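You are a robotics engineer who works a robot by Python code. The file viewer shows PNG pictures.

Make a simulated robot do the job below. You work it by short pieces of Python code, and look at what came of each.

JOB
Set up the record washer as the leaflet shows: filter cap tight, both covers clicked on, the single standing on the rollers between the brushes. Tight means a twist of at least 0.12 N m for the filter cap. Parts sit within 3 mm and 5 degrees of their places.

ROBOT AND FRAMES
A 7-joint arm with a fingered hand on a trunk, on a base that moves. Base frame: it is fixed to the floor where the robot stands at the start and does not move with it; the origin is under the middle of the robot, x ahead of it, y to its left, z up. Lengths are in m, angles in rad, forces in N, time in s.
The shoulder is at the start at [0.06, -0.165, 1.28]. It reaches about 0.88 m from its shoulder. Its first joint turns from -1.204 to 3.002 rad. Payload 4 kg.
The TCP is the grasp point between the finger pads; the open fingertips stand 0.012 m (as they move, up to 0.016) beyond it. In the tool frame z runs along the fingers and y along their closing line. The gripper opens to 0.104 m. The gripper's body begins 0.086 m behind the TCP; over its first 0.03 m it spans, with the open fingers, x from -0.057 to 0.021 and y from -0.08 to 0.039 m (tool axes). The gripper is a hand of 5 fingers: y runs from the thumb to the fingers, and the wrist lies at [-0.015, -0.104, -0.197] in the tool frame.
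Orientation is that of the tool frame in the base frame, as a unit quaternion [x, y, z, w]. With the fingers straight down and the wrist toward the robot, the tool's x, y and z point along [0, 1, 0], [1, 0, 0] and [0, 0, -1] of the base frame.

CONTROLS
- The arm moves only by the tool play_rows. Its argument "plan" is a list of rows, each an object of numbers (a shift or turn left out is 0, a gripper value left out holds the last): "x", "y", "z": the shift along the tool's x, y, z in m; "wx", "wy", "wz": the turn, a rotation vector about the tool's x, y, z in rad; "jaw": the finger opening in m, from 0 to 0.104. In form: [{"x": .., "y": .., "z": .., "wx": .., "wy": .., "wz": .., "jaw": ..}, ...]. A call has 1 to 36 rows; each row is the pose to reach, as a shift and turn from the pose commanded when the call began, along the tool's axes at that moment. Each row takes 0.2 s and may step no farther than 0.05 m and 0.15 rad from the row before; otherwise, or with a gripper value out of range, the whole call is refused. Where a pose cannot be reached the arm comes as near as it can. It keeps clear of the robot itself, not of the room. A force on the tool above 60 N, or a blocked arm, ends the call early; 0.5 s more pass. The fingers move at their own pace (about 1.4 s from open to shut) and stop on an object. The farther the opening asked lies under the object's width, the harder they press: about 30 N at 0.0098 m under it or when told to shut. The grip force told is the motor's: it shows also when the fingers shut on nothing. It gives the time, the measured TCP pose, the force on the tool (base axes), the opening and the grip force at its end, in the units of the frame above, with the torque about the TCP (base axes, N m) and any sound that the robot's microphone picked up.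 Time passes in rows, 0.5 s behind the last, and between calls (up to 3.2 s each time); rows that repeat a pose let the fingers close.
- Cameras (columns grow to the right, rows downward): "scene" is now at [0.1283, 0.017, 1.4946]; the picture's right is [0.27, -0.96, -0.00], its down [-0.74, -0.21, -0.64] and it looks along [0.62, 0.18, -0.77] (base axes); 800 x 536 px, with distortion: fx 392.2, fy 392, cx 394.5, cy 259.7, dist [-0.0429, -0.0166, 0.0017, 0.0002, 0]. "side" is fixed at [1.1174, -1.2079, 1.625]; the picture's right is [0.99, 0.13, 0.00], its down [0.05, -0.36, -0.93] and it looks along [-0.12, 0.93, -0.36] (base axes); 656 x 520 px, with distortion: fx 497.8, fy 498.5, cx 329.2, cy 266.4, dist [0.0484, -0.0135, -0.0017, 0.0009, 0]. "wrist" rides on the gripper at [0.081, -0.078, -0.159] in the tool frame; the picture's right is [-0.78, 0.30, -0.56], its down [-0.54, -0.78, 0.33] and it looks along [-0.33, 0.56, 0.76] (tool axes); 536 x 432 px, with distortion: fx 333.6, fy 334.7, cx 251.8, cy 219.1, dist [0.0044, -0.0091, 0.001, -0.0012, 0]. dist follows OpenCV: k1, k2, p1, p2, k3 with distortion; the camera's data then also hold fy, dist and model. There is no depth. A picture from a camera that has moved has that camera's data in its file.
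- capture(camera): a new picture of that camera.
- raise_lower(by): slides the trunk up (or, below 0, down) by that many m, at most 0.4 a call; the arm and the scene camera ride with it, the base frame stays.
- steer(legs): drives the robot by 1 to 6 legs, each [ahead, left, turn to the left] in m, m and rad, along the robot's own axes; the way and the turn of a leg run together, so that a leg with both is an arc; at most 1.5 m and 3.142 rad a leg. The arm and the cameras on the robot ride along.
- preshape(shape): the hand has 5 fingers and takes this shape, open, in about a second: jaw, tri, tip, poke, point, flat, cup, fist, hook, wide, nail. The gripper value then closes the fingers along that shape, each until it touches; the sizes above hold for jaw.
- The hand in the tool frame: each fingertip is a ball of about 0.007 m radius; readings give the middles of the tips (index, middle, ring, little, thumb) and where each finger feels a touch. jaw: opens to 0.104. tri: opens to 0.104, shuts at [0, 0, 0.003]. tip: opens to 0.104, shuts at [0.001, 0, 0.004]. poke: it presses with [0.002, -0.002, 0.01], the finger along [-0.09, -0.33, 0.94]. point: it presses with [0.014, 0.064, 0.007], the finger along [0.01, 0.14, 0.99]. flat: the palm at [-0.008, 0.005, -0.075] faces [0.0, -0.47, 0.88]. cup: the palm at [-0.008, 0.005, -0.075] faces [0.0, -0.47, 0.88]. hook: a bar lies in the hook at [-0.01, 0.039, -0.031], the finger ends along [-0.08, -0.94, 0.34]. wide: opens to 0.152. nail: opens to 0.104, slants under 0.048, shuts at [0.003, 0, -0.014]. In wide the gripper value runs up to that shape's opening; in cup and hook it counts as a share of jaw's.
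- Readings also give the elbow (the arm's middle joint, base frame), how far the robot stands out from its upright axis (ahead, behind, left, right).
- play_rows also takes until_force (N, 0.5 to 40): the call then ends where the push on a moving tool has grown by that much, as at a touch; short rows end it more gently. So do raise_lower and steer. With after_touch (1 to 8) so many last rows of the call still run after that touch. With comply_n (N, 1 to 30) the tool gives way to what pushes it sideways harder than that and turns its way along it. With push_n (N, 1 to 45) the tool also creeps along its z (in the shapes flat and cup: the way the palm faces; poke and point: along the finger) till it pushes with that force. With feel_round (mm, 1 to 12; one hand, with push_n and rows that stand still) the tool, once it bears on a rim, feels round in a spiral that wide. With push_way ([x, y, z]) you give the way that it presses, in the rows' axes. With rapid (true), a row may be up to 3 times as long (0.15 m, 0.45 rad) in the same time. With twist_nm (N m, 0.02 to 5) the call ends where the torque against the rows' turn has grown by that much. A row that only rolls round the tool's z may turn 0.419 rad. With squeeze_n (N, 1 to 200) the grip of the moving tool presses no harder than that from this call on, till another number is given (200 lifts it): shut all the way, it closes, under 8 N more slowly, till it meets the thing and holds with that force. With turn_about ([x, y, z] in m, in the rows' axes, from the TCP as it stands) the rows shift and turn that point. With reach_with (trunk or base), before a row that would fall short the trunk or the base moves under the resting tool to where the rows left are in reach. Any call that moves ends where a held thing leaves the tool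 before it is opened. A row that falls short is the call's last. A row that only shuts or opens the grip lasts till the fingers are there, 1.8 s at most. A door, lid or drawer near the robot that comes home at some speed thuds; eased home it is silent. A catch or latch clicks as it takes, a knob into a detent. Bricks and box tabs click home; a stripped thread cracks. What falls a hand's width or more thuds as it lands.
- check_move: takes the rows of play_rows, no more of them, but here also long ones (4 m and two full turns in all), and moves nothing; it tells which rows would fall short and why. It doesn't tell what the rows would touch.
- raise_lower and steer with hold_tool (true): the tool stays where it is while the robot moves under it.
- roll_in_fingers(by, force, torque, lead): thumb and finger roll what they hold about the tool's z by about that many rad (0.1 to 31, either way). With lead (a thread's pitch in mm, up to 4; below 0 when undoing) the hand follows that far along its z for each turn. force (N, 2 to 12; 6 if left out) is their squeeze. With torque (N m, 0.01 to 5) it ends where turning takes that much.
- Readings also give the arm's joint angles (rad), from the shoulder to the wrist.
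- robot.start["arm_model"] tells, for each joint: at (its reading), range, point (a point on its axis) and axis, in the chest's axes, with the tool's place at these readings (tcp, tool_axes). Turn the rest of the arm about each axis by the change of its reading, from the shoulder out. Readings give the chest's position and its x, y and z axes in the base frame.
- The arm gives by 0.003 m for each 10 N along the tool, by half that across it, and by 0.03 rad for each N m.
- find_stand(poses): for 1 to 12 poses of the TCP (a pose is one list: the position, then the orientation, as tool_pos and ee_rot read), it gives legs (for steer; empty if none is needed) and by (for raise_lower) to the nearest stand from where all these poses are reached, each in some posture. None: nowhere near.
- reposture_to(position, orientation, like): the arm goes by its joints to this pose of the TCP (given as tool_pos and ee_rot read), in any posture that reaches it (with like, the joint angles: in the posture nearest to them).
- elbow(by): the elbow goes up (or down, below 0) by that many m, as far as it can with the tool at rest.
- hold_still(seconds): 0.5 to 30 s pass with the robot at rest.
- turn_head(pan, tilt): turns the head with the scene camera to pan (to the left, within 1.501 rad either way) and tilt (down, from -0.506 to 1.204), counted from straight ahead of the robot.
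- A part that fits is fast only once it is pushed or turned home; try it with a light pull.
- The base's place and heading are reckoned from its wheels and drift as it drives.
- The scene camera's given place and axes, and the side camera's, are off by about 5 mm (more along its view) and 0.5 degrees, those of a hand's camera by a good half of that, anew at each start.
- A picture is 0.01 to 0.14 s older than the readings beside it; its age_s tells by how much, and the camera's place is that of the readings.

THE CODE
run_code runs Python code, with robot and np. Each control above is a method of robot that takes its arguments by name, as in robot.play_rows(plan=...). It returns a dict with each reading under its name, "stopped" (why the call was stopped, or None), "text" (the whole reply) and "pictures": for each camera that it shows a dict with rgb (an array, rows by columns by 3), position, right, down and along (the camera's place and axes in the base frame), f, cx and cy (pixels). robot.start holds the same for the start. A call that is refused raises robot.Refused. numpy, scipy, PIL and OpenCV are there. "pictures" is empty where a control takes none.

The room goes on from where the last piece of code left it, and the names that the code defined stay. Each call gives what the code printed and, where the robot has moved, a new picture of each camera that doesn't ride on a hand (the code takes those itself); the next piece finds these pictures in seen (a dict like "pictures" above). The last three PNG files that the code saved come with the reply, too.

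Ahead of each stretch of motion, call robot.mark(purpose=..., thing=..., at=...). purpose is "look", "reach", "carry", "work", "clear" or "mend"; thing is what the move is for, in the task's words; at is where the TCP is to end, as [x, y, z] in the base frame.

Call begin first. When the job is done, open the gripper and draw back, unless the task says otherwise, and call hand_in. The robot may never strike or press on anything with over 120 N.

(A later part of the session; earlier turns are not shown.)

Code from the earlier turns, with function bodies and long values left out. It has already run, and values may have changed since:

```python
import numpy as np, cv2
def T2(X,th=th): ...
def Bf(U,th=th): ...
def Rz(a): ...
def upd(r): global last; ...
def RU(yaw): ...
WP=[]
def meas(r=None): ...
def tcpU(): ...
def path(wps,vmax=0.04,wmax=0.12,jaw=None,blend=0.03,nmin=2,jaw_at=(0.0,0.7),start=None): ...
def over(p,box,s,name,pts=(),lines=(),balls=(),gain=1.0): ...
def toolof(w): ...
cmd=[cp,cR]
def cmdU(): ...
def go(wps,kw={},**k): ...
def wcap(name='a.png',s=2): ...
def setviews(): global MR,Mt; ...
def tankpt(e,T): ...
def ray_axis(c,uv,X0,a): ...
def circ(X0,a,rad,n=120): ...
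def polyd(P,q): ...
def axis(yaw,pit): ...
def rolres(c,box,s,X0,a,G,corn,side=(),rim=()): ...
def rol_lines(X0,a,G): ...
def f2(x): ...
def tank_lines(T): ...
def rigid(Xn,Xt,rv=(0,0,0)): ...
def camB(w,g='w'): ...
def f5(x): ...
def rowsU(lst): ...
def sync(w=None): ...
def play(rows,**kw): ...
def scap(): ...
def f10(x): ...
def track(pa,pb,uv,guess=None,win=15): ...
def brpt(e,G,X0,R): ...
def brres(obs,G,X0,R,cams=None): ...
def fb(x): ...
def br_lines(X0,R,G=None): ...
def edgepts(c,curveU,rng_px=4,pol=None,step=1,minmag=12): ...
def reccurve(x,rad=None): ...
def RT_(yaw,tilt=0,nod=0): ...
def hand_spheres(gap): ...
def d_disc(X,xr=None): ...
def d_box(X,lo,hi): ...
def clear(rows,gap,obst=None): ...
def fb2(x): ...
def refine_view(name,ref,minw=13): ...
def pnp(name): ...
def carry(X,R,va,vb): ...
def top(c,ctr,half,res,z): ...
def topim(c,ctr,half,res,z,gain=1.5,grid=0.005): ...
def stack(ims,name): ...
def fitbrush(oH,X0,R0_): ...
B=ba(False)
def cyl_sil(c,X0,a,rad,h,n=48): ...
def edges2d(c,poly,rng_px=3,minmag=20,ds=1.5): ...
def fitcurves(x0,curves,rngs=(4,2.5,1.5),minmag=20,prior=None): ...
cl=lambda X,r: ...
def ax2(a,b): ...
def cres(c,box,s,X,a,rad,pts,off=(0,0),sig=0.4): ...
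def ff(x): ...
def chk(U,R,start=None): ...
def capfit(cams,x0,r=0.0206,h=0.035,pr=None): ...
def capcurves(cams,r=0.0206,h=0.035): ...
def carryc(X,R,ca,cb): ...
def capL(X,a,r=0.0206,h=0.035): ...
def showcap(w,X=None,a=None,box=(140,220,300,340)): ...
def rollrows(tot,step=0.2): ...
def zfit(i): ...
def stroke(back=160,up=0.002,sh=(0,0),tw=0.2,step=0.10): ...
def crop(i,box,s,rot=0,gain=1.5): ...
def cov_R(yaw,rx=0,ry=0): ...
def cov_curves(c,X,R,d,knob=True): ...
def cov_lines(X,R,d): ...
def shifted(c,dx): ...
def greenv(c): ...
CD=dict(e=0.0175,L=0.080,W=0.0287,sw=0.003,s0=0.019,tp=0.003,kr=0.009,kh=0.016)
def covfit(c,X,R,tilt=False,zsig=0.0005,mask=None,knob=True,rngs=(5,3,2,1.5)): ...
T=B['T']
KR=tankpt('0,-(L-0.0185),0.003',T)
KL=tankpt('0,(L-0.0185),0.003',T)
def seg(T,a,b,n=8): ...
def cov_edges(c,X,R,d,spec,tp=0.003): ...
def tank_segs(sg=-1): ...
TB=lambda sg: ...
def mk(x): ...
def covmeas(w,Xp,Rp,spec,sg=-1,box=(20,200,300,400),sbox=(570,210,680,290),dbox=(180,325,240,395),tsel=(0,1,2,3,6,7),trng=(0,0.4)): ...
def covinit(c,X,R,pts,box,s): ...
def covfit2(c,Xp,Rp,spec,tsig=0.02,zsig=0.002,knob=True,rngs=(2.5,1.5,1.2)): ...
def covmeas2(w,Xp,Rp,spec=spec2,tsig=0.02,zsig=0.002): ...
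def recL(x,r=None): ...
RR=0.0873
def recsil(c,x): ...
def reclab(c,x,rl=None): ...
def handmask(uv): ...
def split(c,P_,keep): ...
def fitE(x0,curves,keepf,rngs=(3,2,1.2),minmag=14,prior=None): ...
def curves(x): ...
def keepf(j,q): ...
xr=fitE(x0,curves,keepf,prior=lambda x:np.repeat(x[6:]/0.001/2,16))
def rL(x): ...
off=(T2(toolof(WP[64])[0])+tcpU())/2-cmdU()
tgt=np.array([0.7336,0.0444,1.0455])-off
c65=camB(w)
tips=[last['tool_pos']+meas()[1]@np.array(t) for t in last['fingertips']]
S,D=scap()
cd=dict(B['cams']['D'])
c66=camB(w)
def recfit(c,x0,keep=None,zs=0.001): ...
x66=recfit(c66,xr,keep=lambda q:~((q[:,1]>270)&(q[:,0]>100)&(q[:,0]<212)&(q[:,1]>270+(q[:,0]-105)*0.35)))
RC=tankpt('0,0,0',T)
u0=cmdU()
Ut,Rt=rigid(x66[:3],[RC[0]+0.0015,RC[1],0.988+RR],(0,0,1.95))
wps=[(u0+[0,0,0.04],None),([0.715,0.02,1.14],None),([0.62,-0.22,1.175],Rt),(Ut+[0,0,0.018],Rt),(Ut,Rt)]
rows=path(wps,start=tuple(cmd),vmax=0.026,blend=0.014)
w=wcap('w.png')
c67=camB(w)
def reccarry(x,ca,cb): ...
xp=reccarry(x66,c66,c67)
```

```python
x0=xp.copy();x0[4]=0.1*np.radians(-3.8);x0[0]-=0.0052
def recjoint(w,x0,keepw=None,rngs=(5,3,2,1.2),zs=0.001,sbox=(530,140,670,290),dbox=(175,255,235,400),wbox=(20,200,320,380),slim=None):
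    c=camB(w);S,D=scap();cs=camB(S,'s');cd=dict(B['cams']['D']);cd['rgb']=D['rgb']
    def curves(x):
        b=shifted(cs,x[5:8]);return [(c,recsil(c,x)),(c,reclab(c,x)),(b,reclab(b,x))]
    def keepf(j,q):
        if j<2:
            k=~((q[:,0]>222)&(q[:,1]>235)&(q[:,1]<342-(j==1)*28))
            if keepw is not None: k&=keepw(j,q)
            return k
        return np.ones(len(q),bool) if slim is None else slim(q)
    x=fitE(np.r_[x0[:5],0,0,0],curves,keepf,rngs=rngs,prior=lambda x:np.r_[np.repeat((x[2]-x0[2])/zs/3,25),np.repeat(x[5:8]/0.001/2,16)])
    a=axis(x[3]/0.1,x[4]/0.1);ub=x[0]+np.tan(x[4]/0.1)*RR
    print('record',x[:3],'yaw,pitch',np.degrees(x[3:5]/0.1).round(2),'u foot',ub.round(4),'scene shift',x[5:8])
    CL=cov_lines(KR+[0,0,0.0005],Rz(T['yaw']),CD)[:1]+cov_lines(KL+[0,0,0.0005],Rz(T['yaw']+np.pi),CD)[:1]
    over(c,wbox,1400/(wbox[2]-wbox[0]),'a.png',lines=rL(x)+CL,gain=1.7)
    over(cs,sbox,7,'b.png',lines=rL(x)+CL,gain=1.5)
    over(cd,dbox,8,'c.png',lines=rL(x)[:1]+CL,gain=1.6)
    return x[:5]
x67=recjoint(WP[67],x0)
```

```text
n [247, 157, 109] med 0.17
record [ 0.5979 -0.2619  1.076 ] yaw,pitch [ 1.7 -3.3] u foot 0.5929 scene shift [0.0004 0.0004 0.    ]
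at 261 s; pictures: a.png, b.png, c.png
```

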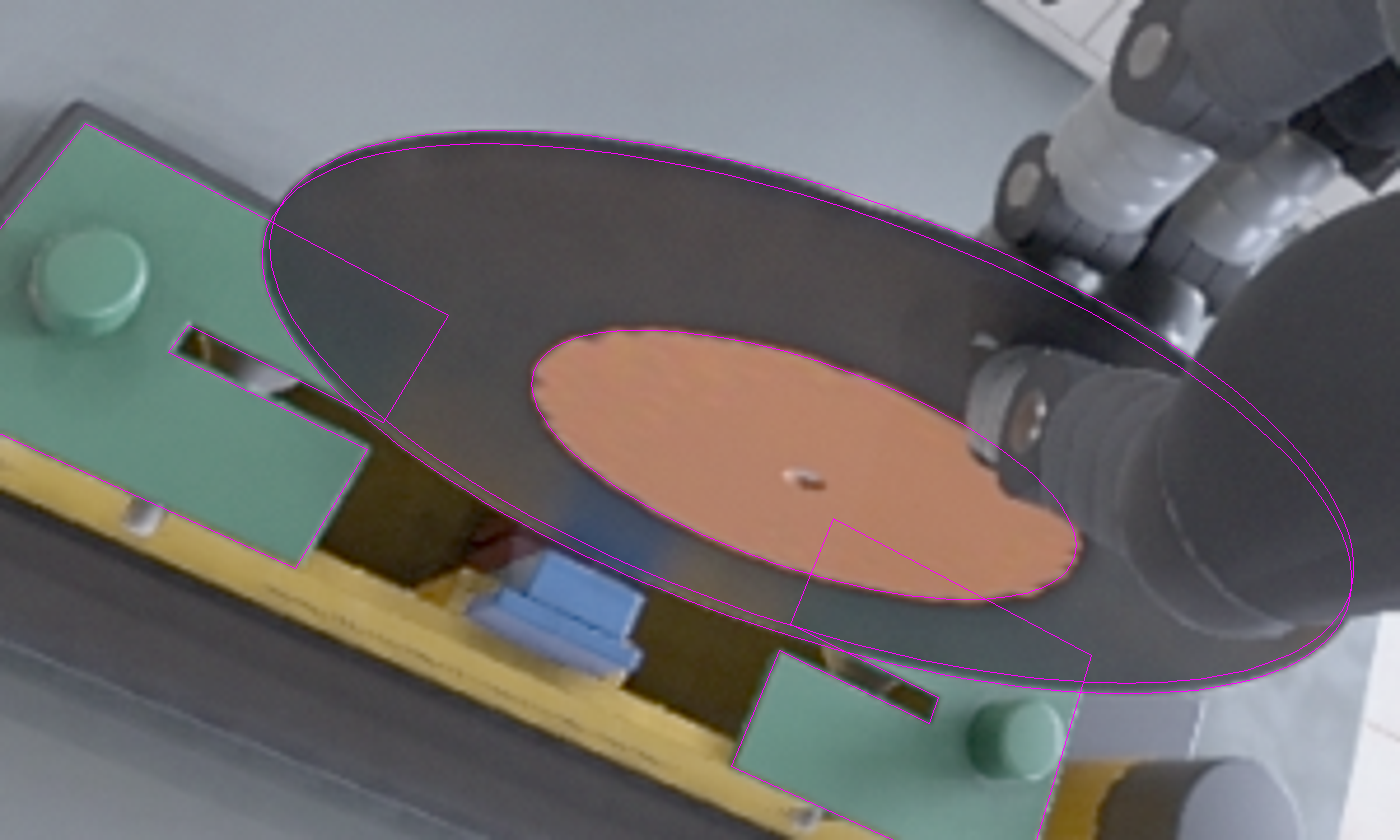

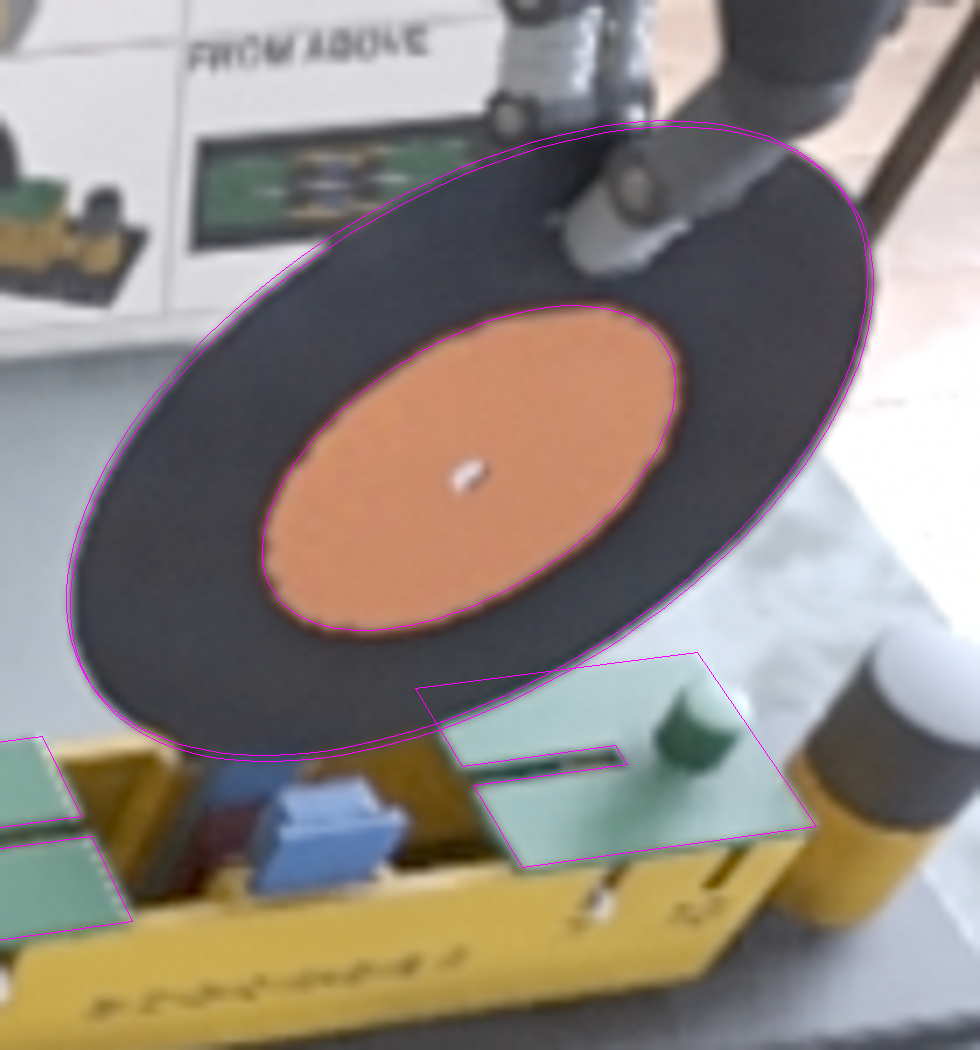

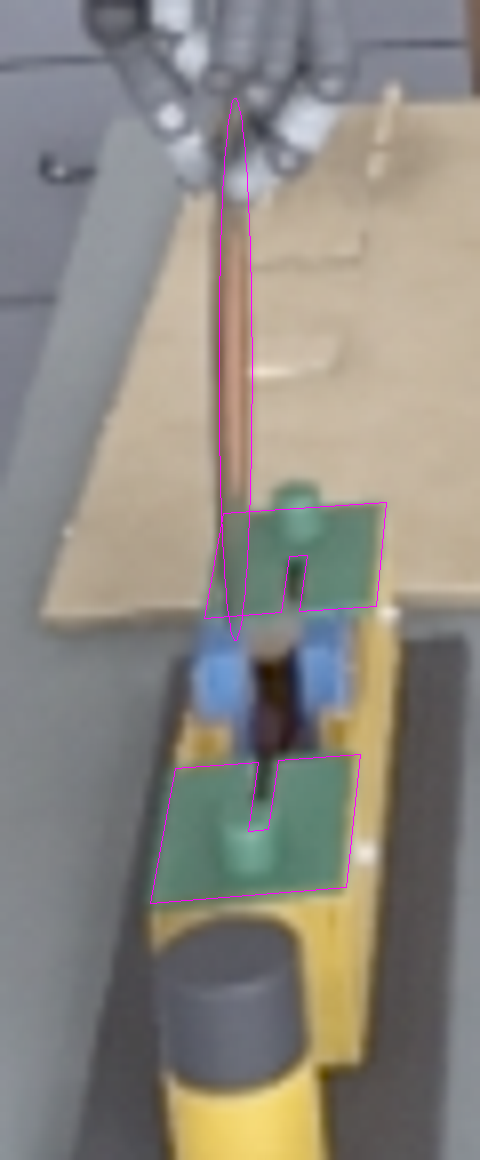

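```python
U1,R1=rigid(x67[:3],[RC[0],RC[1],0.984+RR],(0,-3.4,-1.45));print(U1,cmdU())
r=go([(U1,R1),(U1+[0,0,-0.021],R1)],vmax=0.005,wmax=0.025,blend=0.002,kw=dict(until_force=2.0))
w=wcap(None);setviews();c68=camB(w)
xp=reccarry(x67,c67,c68);print(xp)
x68=recjoint(w,xp,keepw=lambda j,q:np.ones(len(q),bool) if j else ~((q[:,0]>100)&(q[:,0]<185)&(q[:,1]>285)),sbox=(520,150,670,300))
```

```text
[ 0.5999 -0.2634  1.1424] [ 0.6006 -0.2625  1.147 ]
t 263.6 U [ 0.5993 -0.2618  1.1214] yaw -1.3 z [ 0.061 -0.002 -0.998] F(U) [-0.2 -0.9 -0.7] M(U) [-0.01  0.    0.  ] gap 0.0 grip 10.2 q [1.491, 1.749, -1.384, 2.101, 1.274, -1.038, 0.565] stopped None
    fingertips: [[0.0092, 0.0044, 0.0037], [-0.0091, 0.006, 0.0031], [-0.025, -0.0041, -0.0651], [-0.0371, -0.006, -0.0711], [-0.0003, -0.0065, 0.0036]]
    touch: [[0.009, -0.0004, 0.003], [-0.0104, 0.0013, 0.0035], -, -, [0.0003, -0.0009, 0.003]]
    joints allow a turn about the tool's z of: [2.443, -3.316]
    meas-cmd mm [-0.6  1.6 -0. ] rot mrad [-1. -2.  0.]
wrist pic 68 tool from cam [ 0.5986 -0.2624  1.122 ]
[ 0.5997 -0.2626  1.0496  0.0008  0.0003]
n [198, 159, 103] med 0.18
record [ 0.5992 -0.263   1.0497] yaw,pitch [ 1.31 -0.09] u foot 0.599 scene shift [0.0005 0.0002 0.0002]
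at 264 s; pictures: scene, side, a.png, b.png, c.png
```

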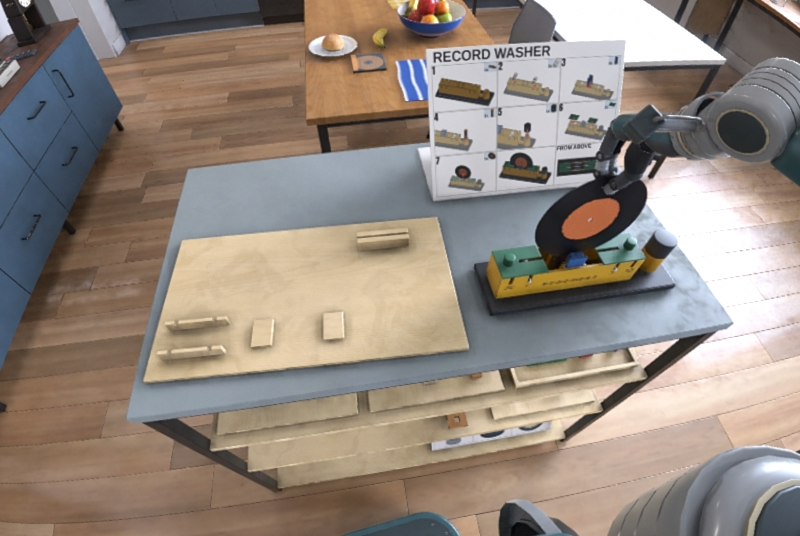

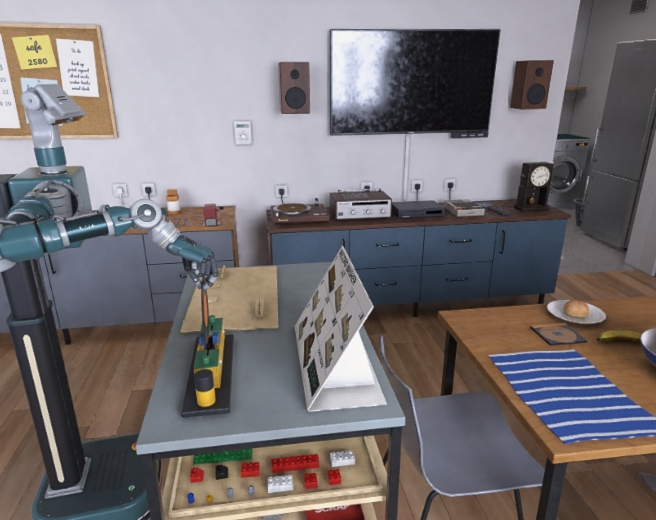

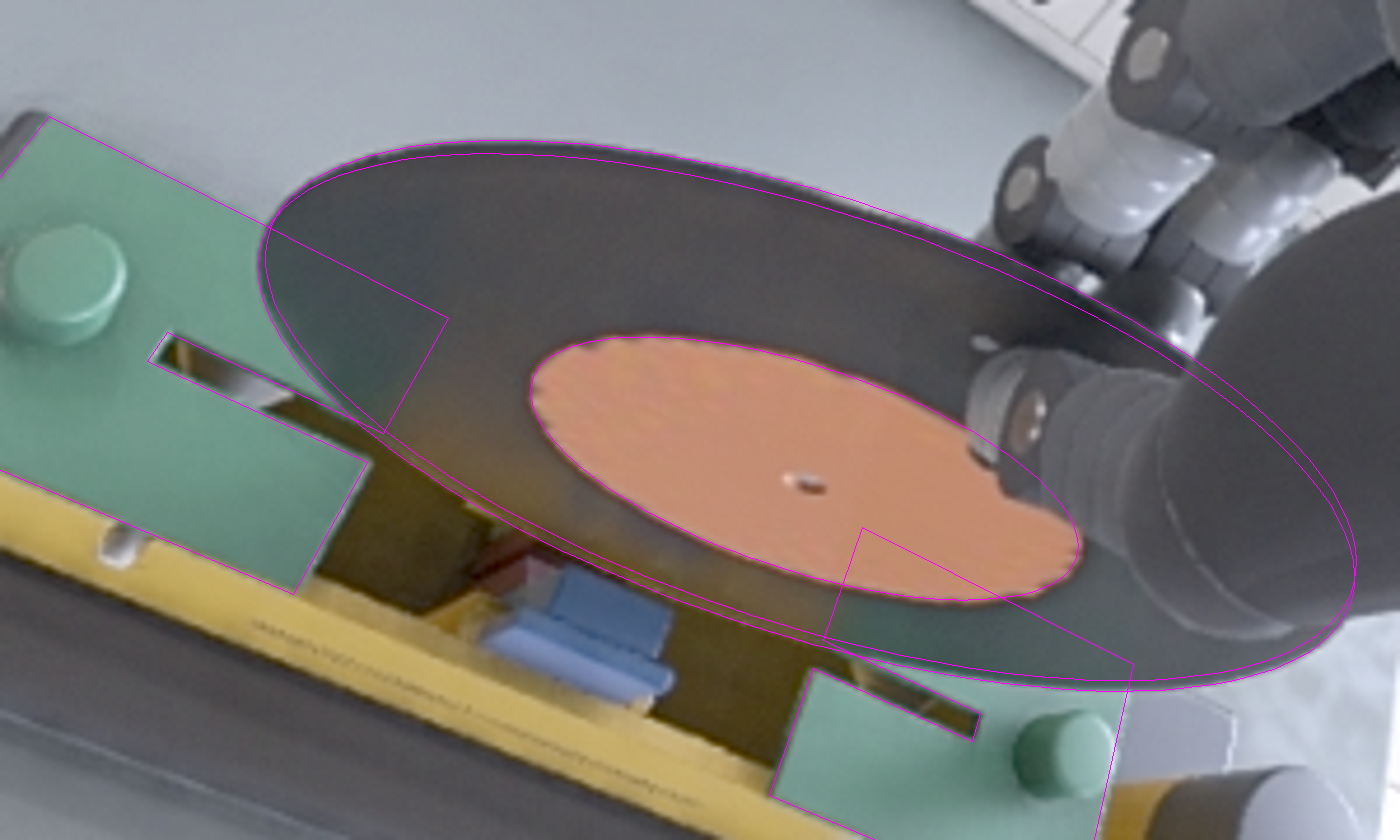

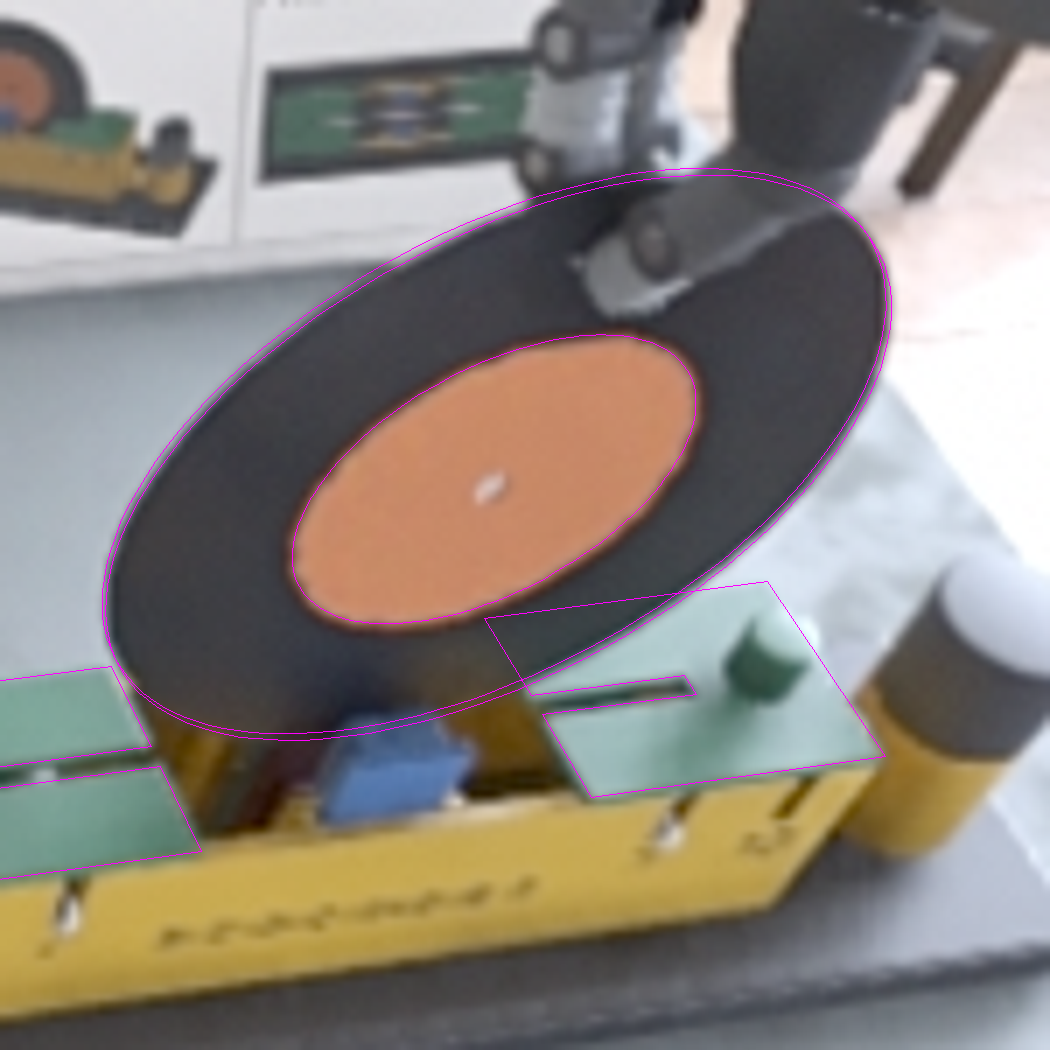

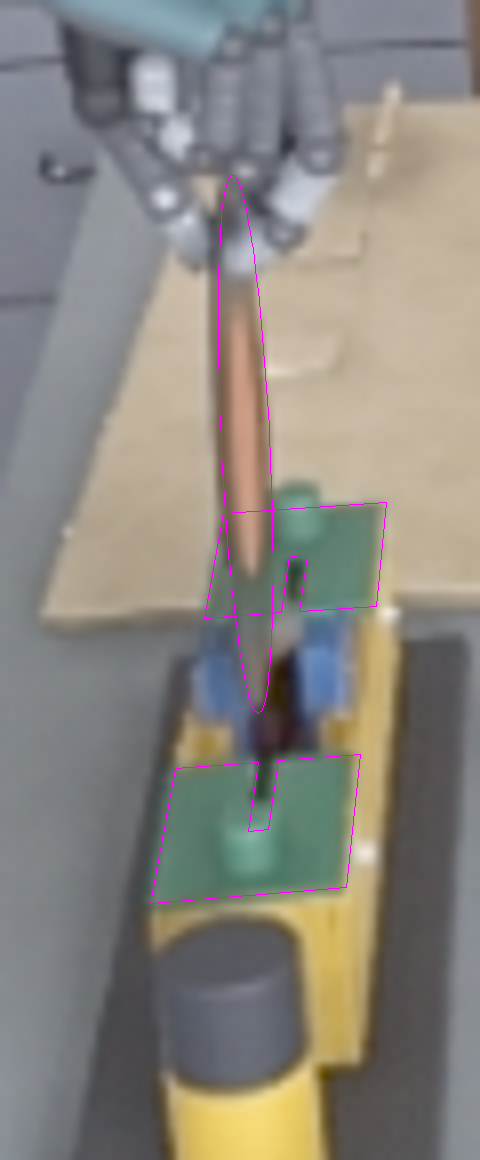

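```python
U1,R1=rigid(x68[:3],[RC[0]+0.0002,RC[1],x68[2]-0.003],(0,0,-1.1))
r=go([(U1,R1),(U1+[0,0,-0.010],R1)],vmax=0.004,wmax=0.02,blend=0.001,kw=dict(until_force=2.0))
w=wcap(None);setviews();c69=camB(w)
xp=reccarry(x68,c68,c69);print(xp)
kw_=lambda j,q:np.ones(len(q),bool) if j else ~((q[:,0]>85)&(q[:,0]<200)&(q[:,1]>280))
x69=recjoint(w,xp,keepw=kw_,sbox=(510,155,660,305))
```

```text
t 265.0 U [ 0.6018 -0.2631  1.1084] yaw -2.6 z [ 0.06  -0.004 -0.998] F(U) [0.1 0.4 1.1] M(U) [ 0.02 -0.02 -0.05] gap 0.0005 grip 9.8 q [1.468, 1.744, -1.405, 2.1, 1.234, -1.012, 0.607] stopped None
    fingertips: [[0.0085, 0.0048, 0.0031], [-0.0091, 0.006, 0.0031], [-0.025, -0.0041, -0.0651], [-0.0371, -0.006, -0.0711], [0.0, -0.0074, 0.0018]]
    touch: [[0.0071, 0.0007, 0.0029], [-0.0095, 0.0011, 0.0027], -, -, [0.0001, -0.0014, 0.0026]]
    joints allow a turn about the tool's z of: [2.443, -3.316]
    meas-cmd mm [-0.7  0.1 -0. ] rot mrad [-2. -0. -3.]
wrist pic 69 tool from cam [ 0.6007 -0.2624  1.1083]
[ 0.6013 -0.2634  1.0363  0.0001 -0.0003]
n [177, 160, 102] med 0.16
record [ 0.6017 -0.2625  1.0368] yaw,pitch [-1.15  0.15] u foot 0.6019 scene shift [-0.0002  0.0001 -0.0003]
at 265 s; pictures: scene, side, a.png, b.png, c.png
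```

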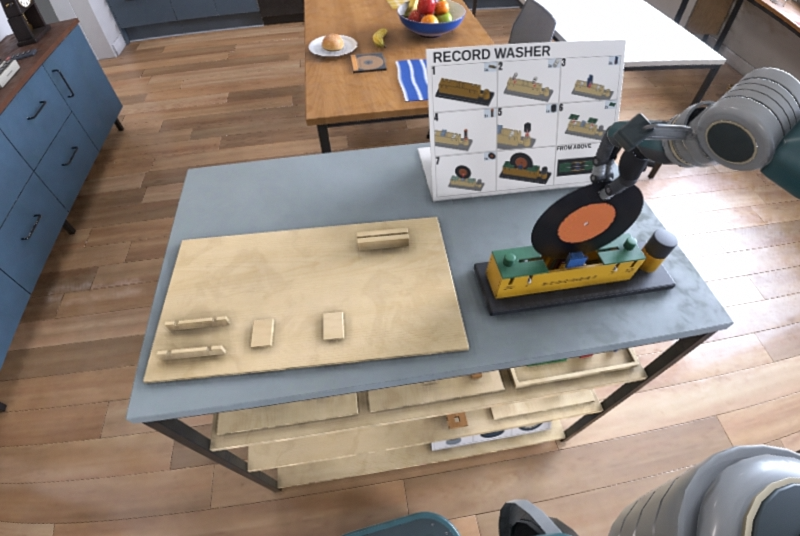

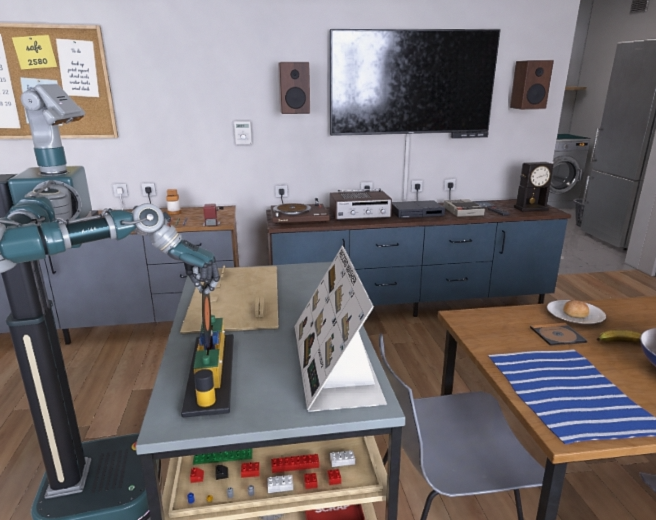

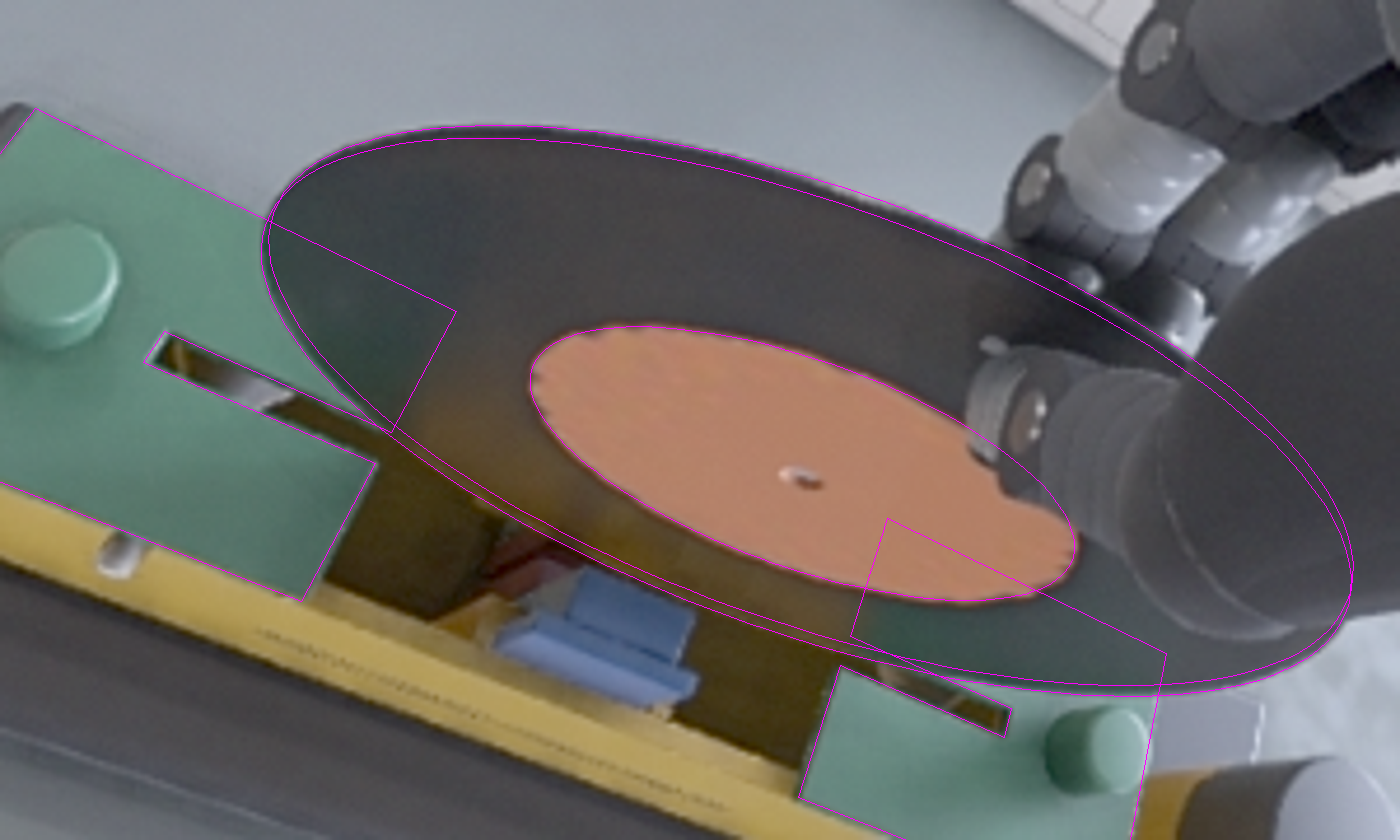

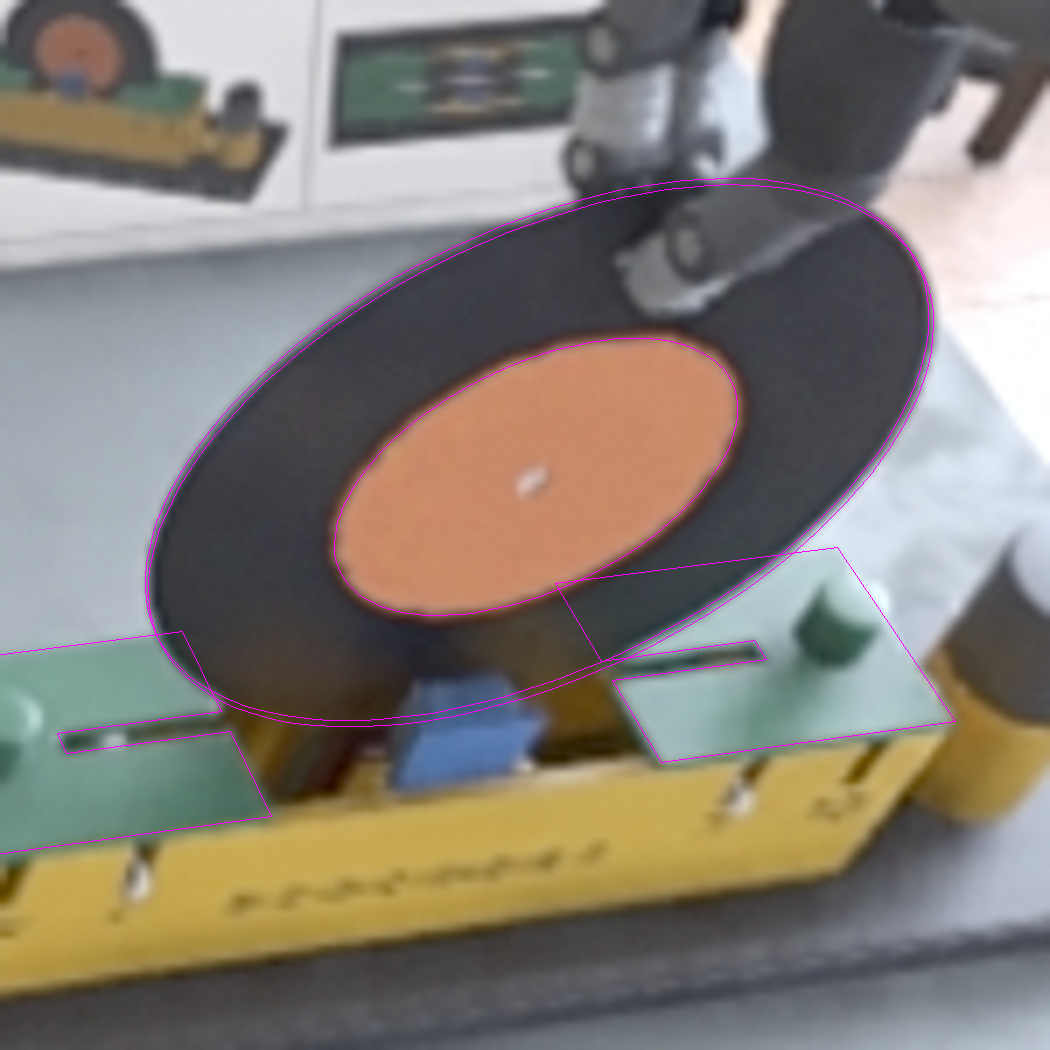

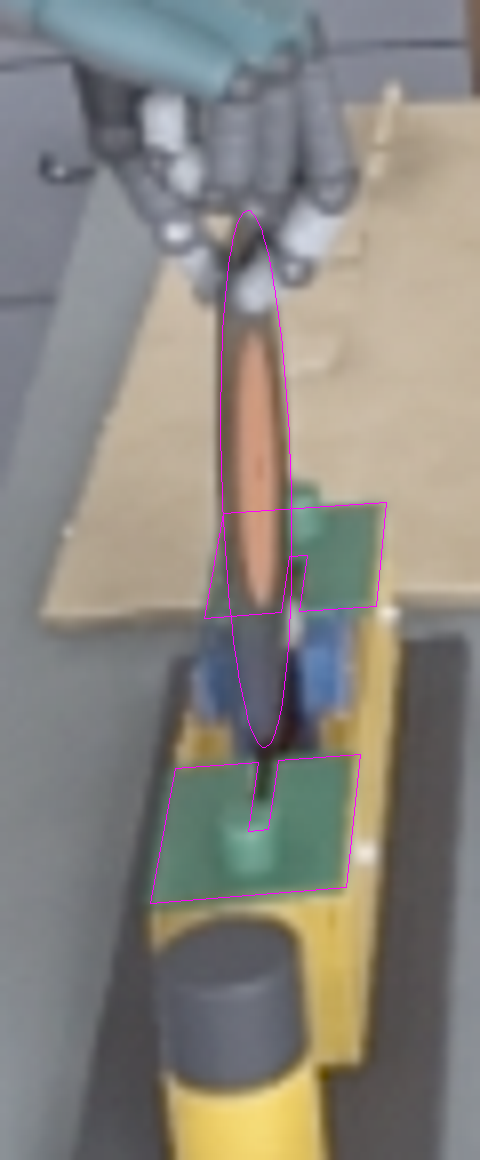

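```python
U1,R1=rigid(x69[:3],[RC[0]+0.0001,RC[1],x69[2]-0.0015],(0,0,0.9))
lst=[(U1,R1,None)]+[(U1+[0,0,-dz],R1,None) for dz in np.r_[0.003,0.006,0.009,0.013,np.arange(0.017,0.0411,0.004),0.043,0.045,0.047,0.049]]
r=play(rowsU(lst),until_force=2.5)
w=wcap(None);setviews();c70=camB(w)
xp=reccarry(x69,c69,c70);print(xp)
kw_=lambda j,q:np.ones(len(q),bool) if j else ~((q[:,0]>70)&(q[:,0]<260)&(q[:,1]>262+(q[:,0]-70)*0.3))
x70=recjoint(w,xp,keepw=kw_,sbox=(495,165,655,315),slim=lambda q:q[:,1]<250)
```

```text
t 268.9 U [ 0.6018 -0.2639  1.0614] yaw -1.9 z [ 0.061 -0.002 -0.998] F(U) [-0.3 -0.1 -0.5] M(U) [ 0.02  0.   -0.04] gap 0.0 grip 9.9 q [1.388, 1.74, -1.491, 2.089, 1.136, -0.867, 0.656] stopped stopped in row 16: the force on the tool changed by as much as was asked; the commanded pose now lies on the row's line, as far along as the tool got
    fingertips: [[0.0085, 0.0048, 0.0031], [-0.0091, 0.006, 0.0031], [-0.025, -0.0041, -0.0651], [-0.0371, -0.006, -0.0711], [0.0005, -0.007, 0.0023]]
    touch: [[0.008, -0.0001, 0.0025], [-0.0104, 0.0009, 0.0034], -, -, [-0.0002, -0.0015, 0.0035]]
    joints allow a turn about the tool's z of: [2.269, -3.491]
    stopped in row 16: the force on the tool changed by as much as was asked; the commanded pose now lies on the row's line, as far along as the tool got
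    meas-cmd mm [-0.5 -0.5  0. ] rot mrad [-1. -2. -6.]
wrist pic 70 tool from cam [ 0.602  -0.2628  1.0608]
[ 0.6023 -0.2632  0.9896 -0.0007  0.0003]
n [126, 143, 61] med 0.14
record [ 0.6023 -0.2635  0.9896] yaw,pitch [0.12 0.12] u foot 0.6025 scene shift [ 0.0001 -0.0003  0.0004]
at 269 s; pictures: scene, side, a.png, b.png, c.png
```

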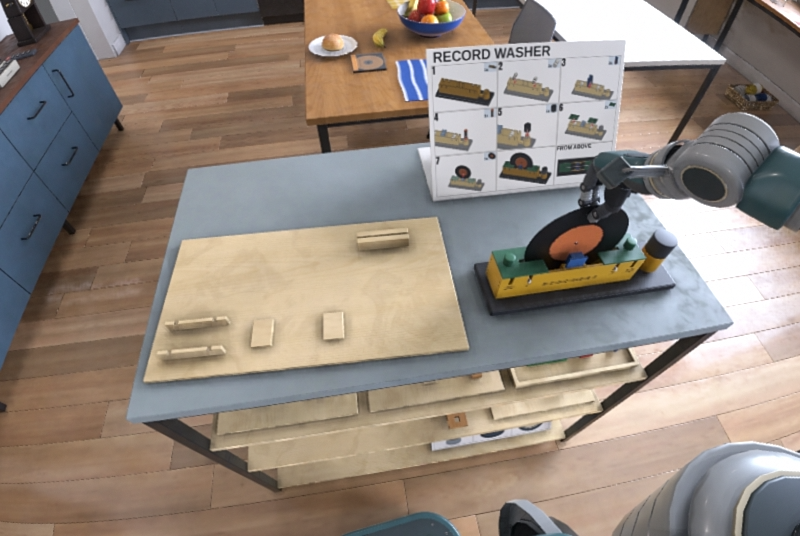

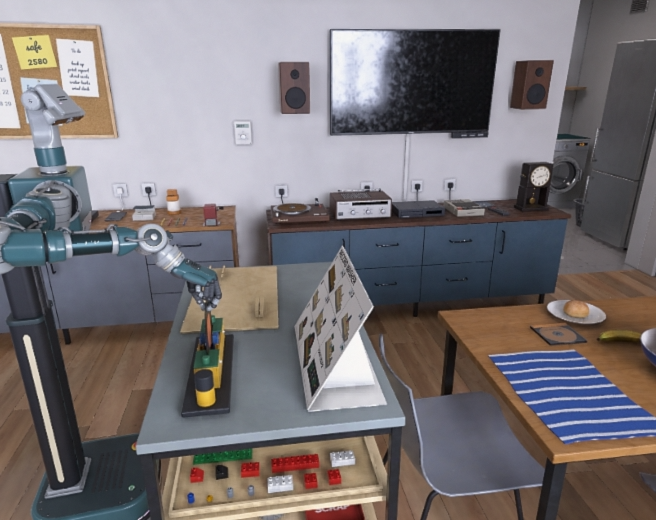

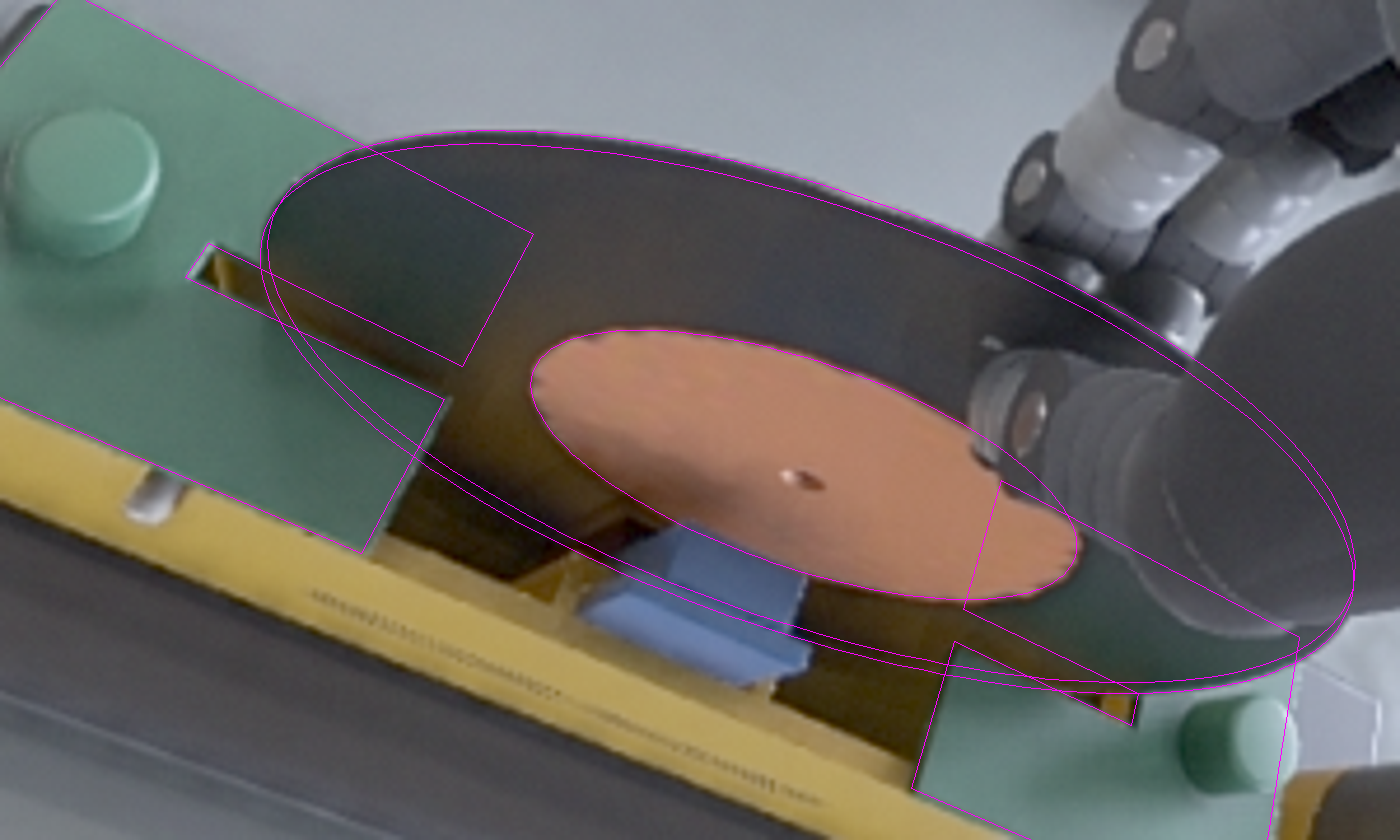

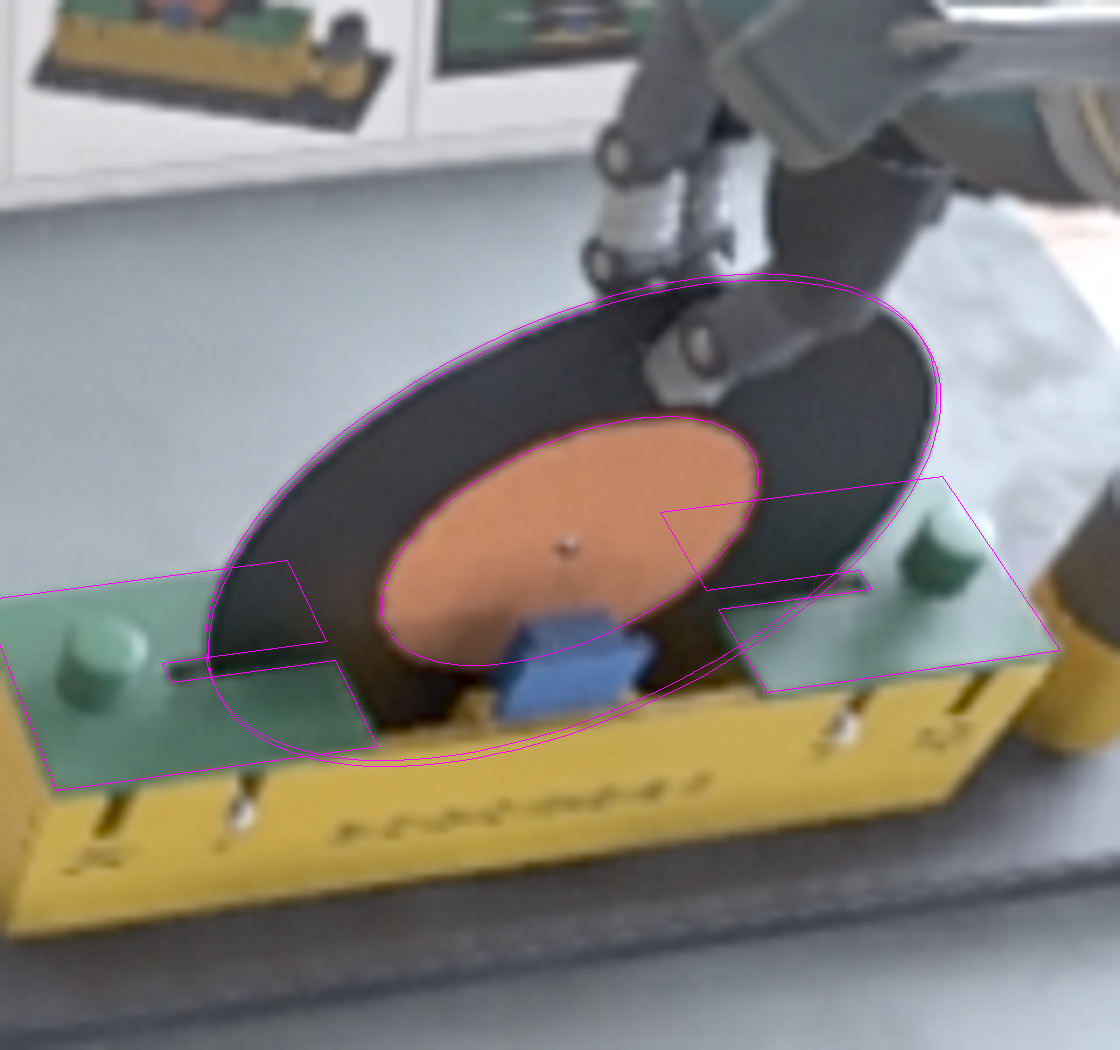

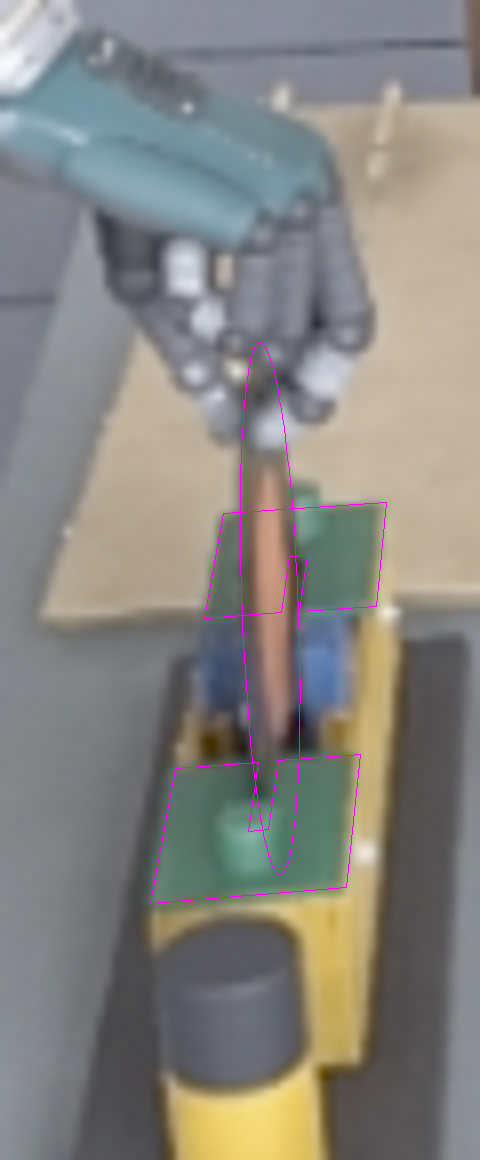

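```python
u0=cmdU()
robot.mark(purpose='clear',thing='single',at=list(Bf(u0+[-0.01,0,0.06])))
r=play([{'jaw':0.036}])
r=go([(u0+[0,0,0.035],None),(u0+[-0.012,0,0.07],None)],vmax=0.02,blend=0.01)
w=wcap('w.png');setviews();c71=camB(w)
over(c71,(20,200,320,420),4.6,'a.png',lines=rL(x70),gain=1.7)
```

```text
t 270.8 U [ 0.6019 -0.2638  1.0613] yaw -1.9 z [ 0.061 -0.002 -0.998] F(U) [ 0.5  0.2 -0.9] M(U) [0.01 0.02 0.  ] gap 0.0375 grip 0.1 q [1.388, 1.74, -1.491, 2.089, 1.136, -0.866, 0.656] stopped None
    mean force: [0.0, -0.11, 0.02]
    fingertips: [[0.0084, 0.0254, 0.0029], [-0.009, 0.0247, 0.0036], [-0.0248, -0.0062, -0.0561], [-0.0376, -0.0081, -0.0624], [-0.0002, -0.026, 0.0031]]
    joints allow a turn about the tool's z of: [2.269, -3.491]
    meas-cmd mm [-0.4 -0.4 -0.1] rot mrad [-1. -2. -6.]
t 272.4 U [ 0.5902 -0.2625  1.1308] yaw -1.9 z [ 0.062  0.    -0.998] F(U) [0.7 0.1 0.2] M(U) [ 0.02  0.   -0.01] gap 0.0375 grip 0.0 q [1.454, 1.773, -1.321, 2.119, 1.302, -1.058, 0.564] stopped None
    fingertips: [[0.0084, 0.0254, 0.0029], [-0.009, 0.0247, 0.0036], [-0.0256, -0.0075, -0.0556], [-0.0356, -0.0089, -0.0616], [-0.0002, -0.026, 0.0031]]
    joints allow a turn about the tool's z of: [1.396, -3.316]
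    meas-cmd mm [-0.1  0.9 -0.6] rot mrad [ 2. -2. -6.]
wrist pic 71 tool from cam [ 0.5904 -0.2621  1.13  ]
at 272 s; pictures: scene, side, w.png, a.png
```

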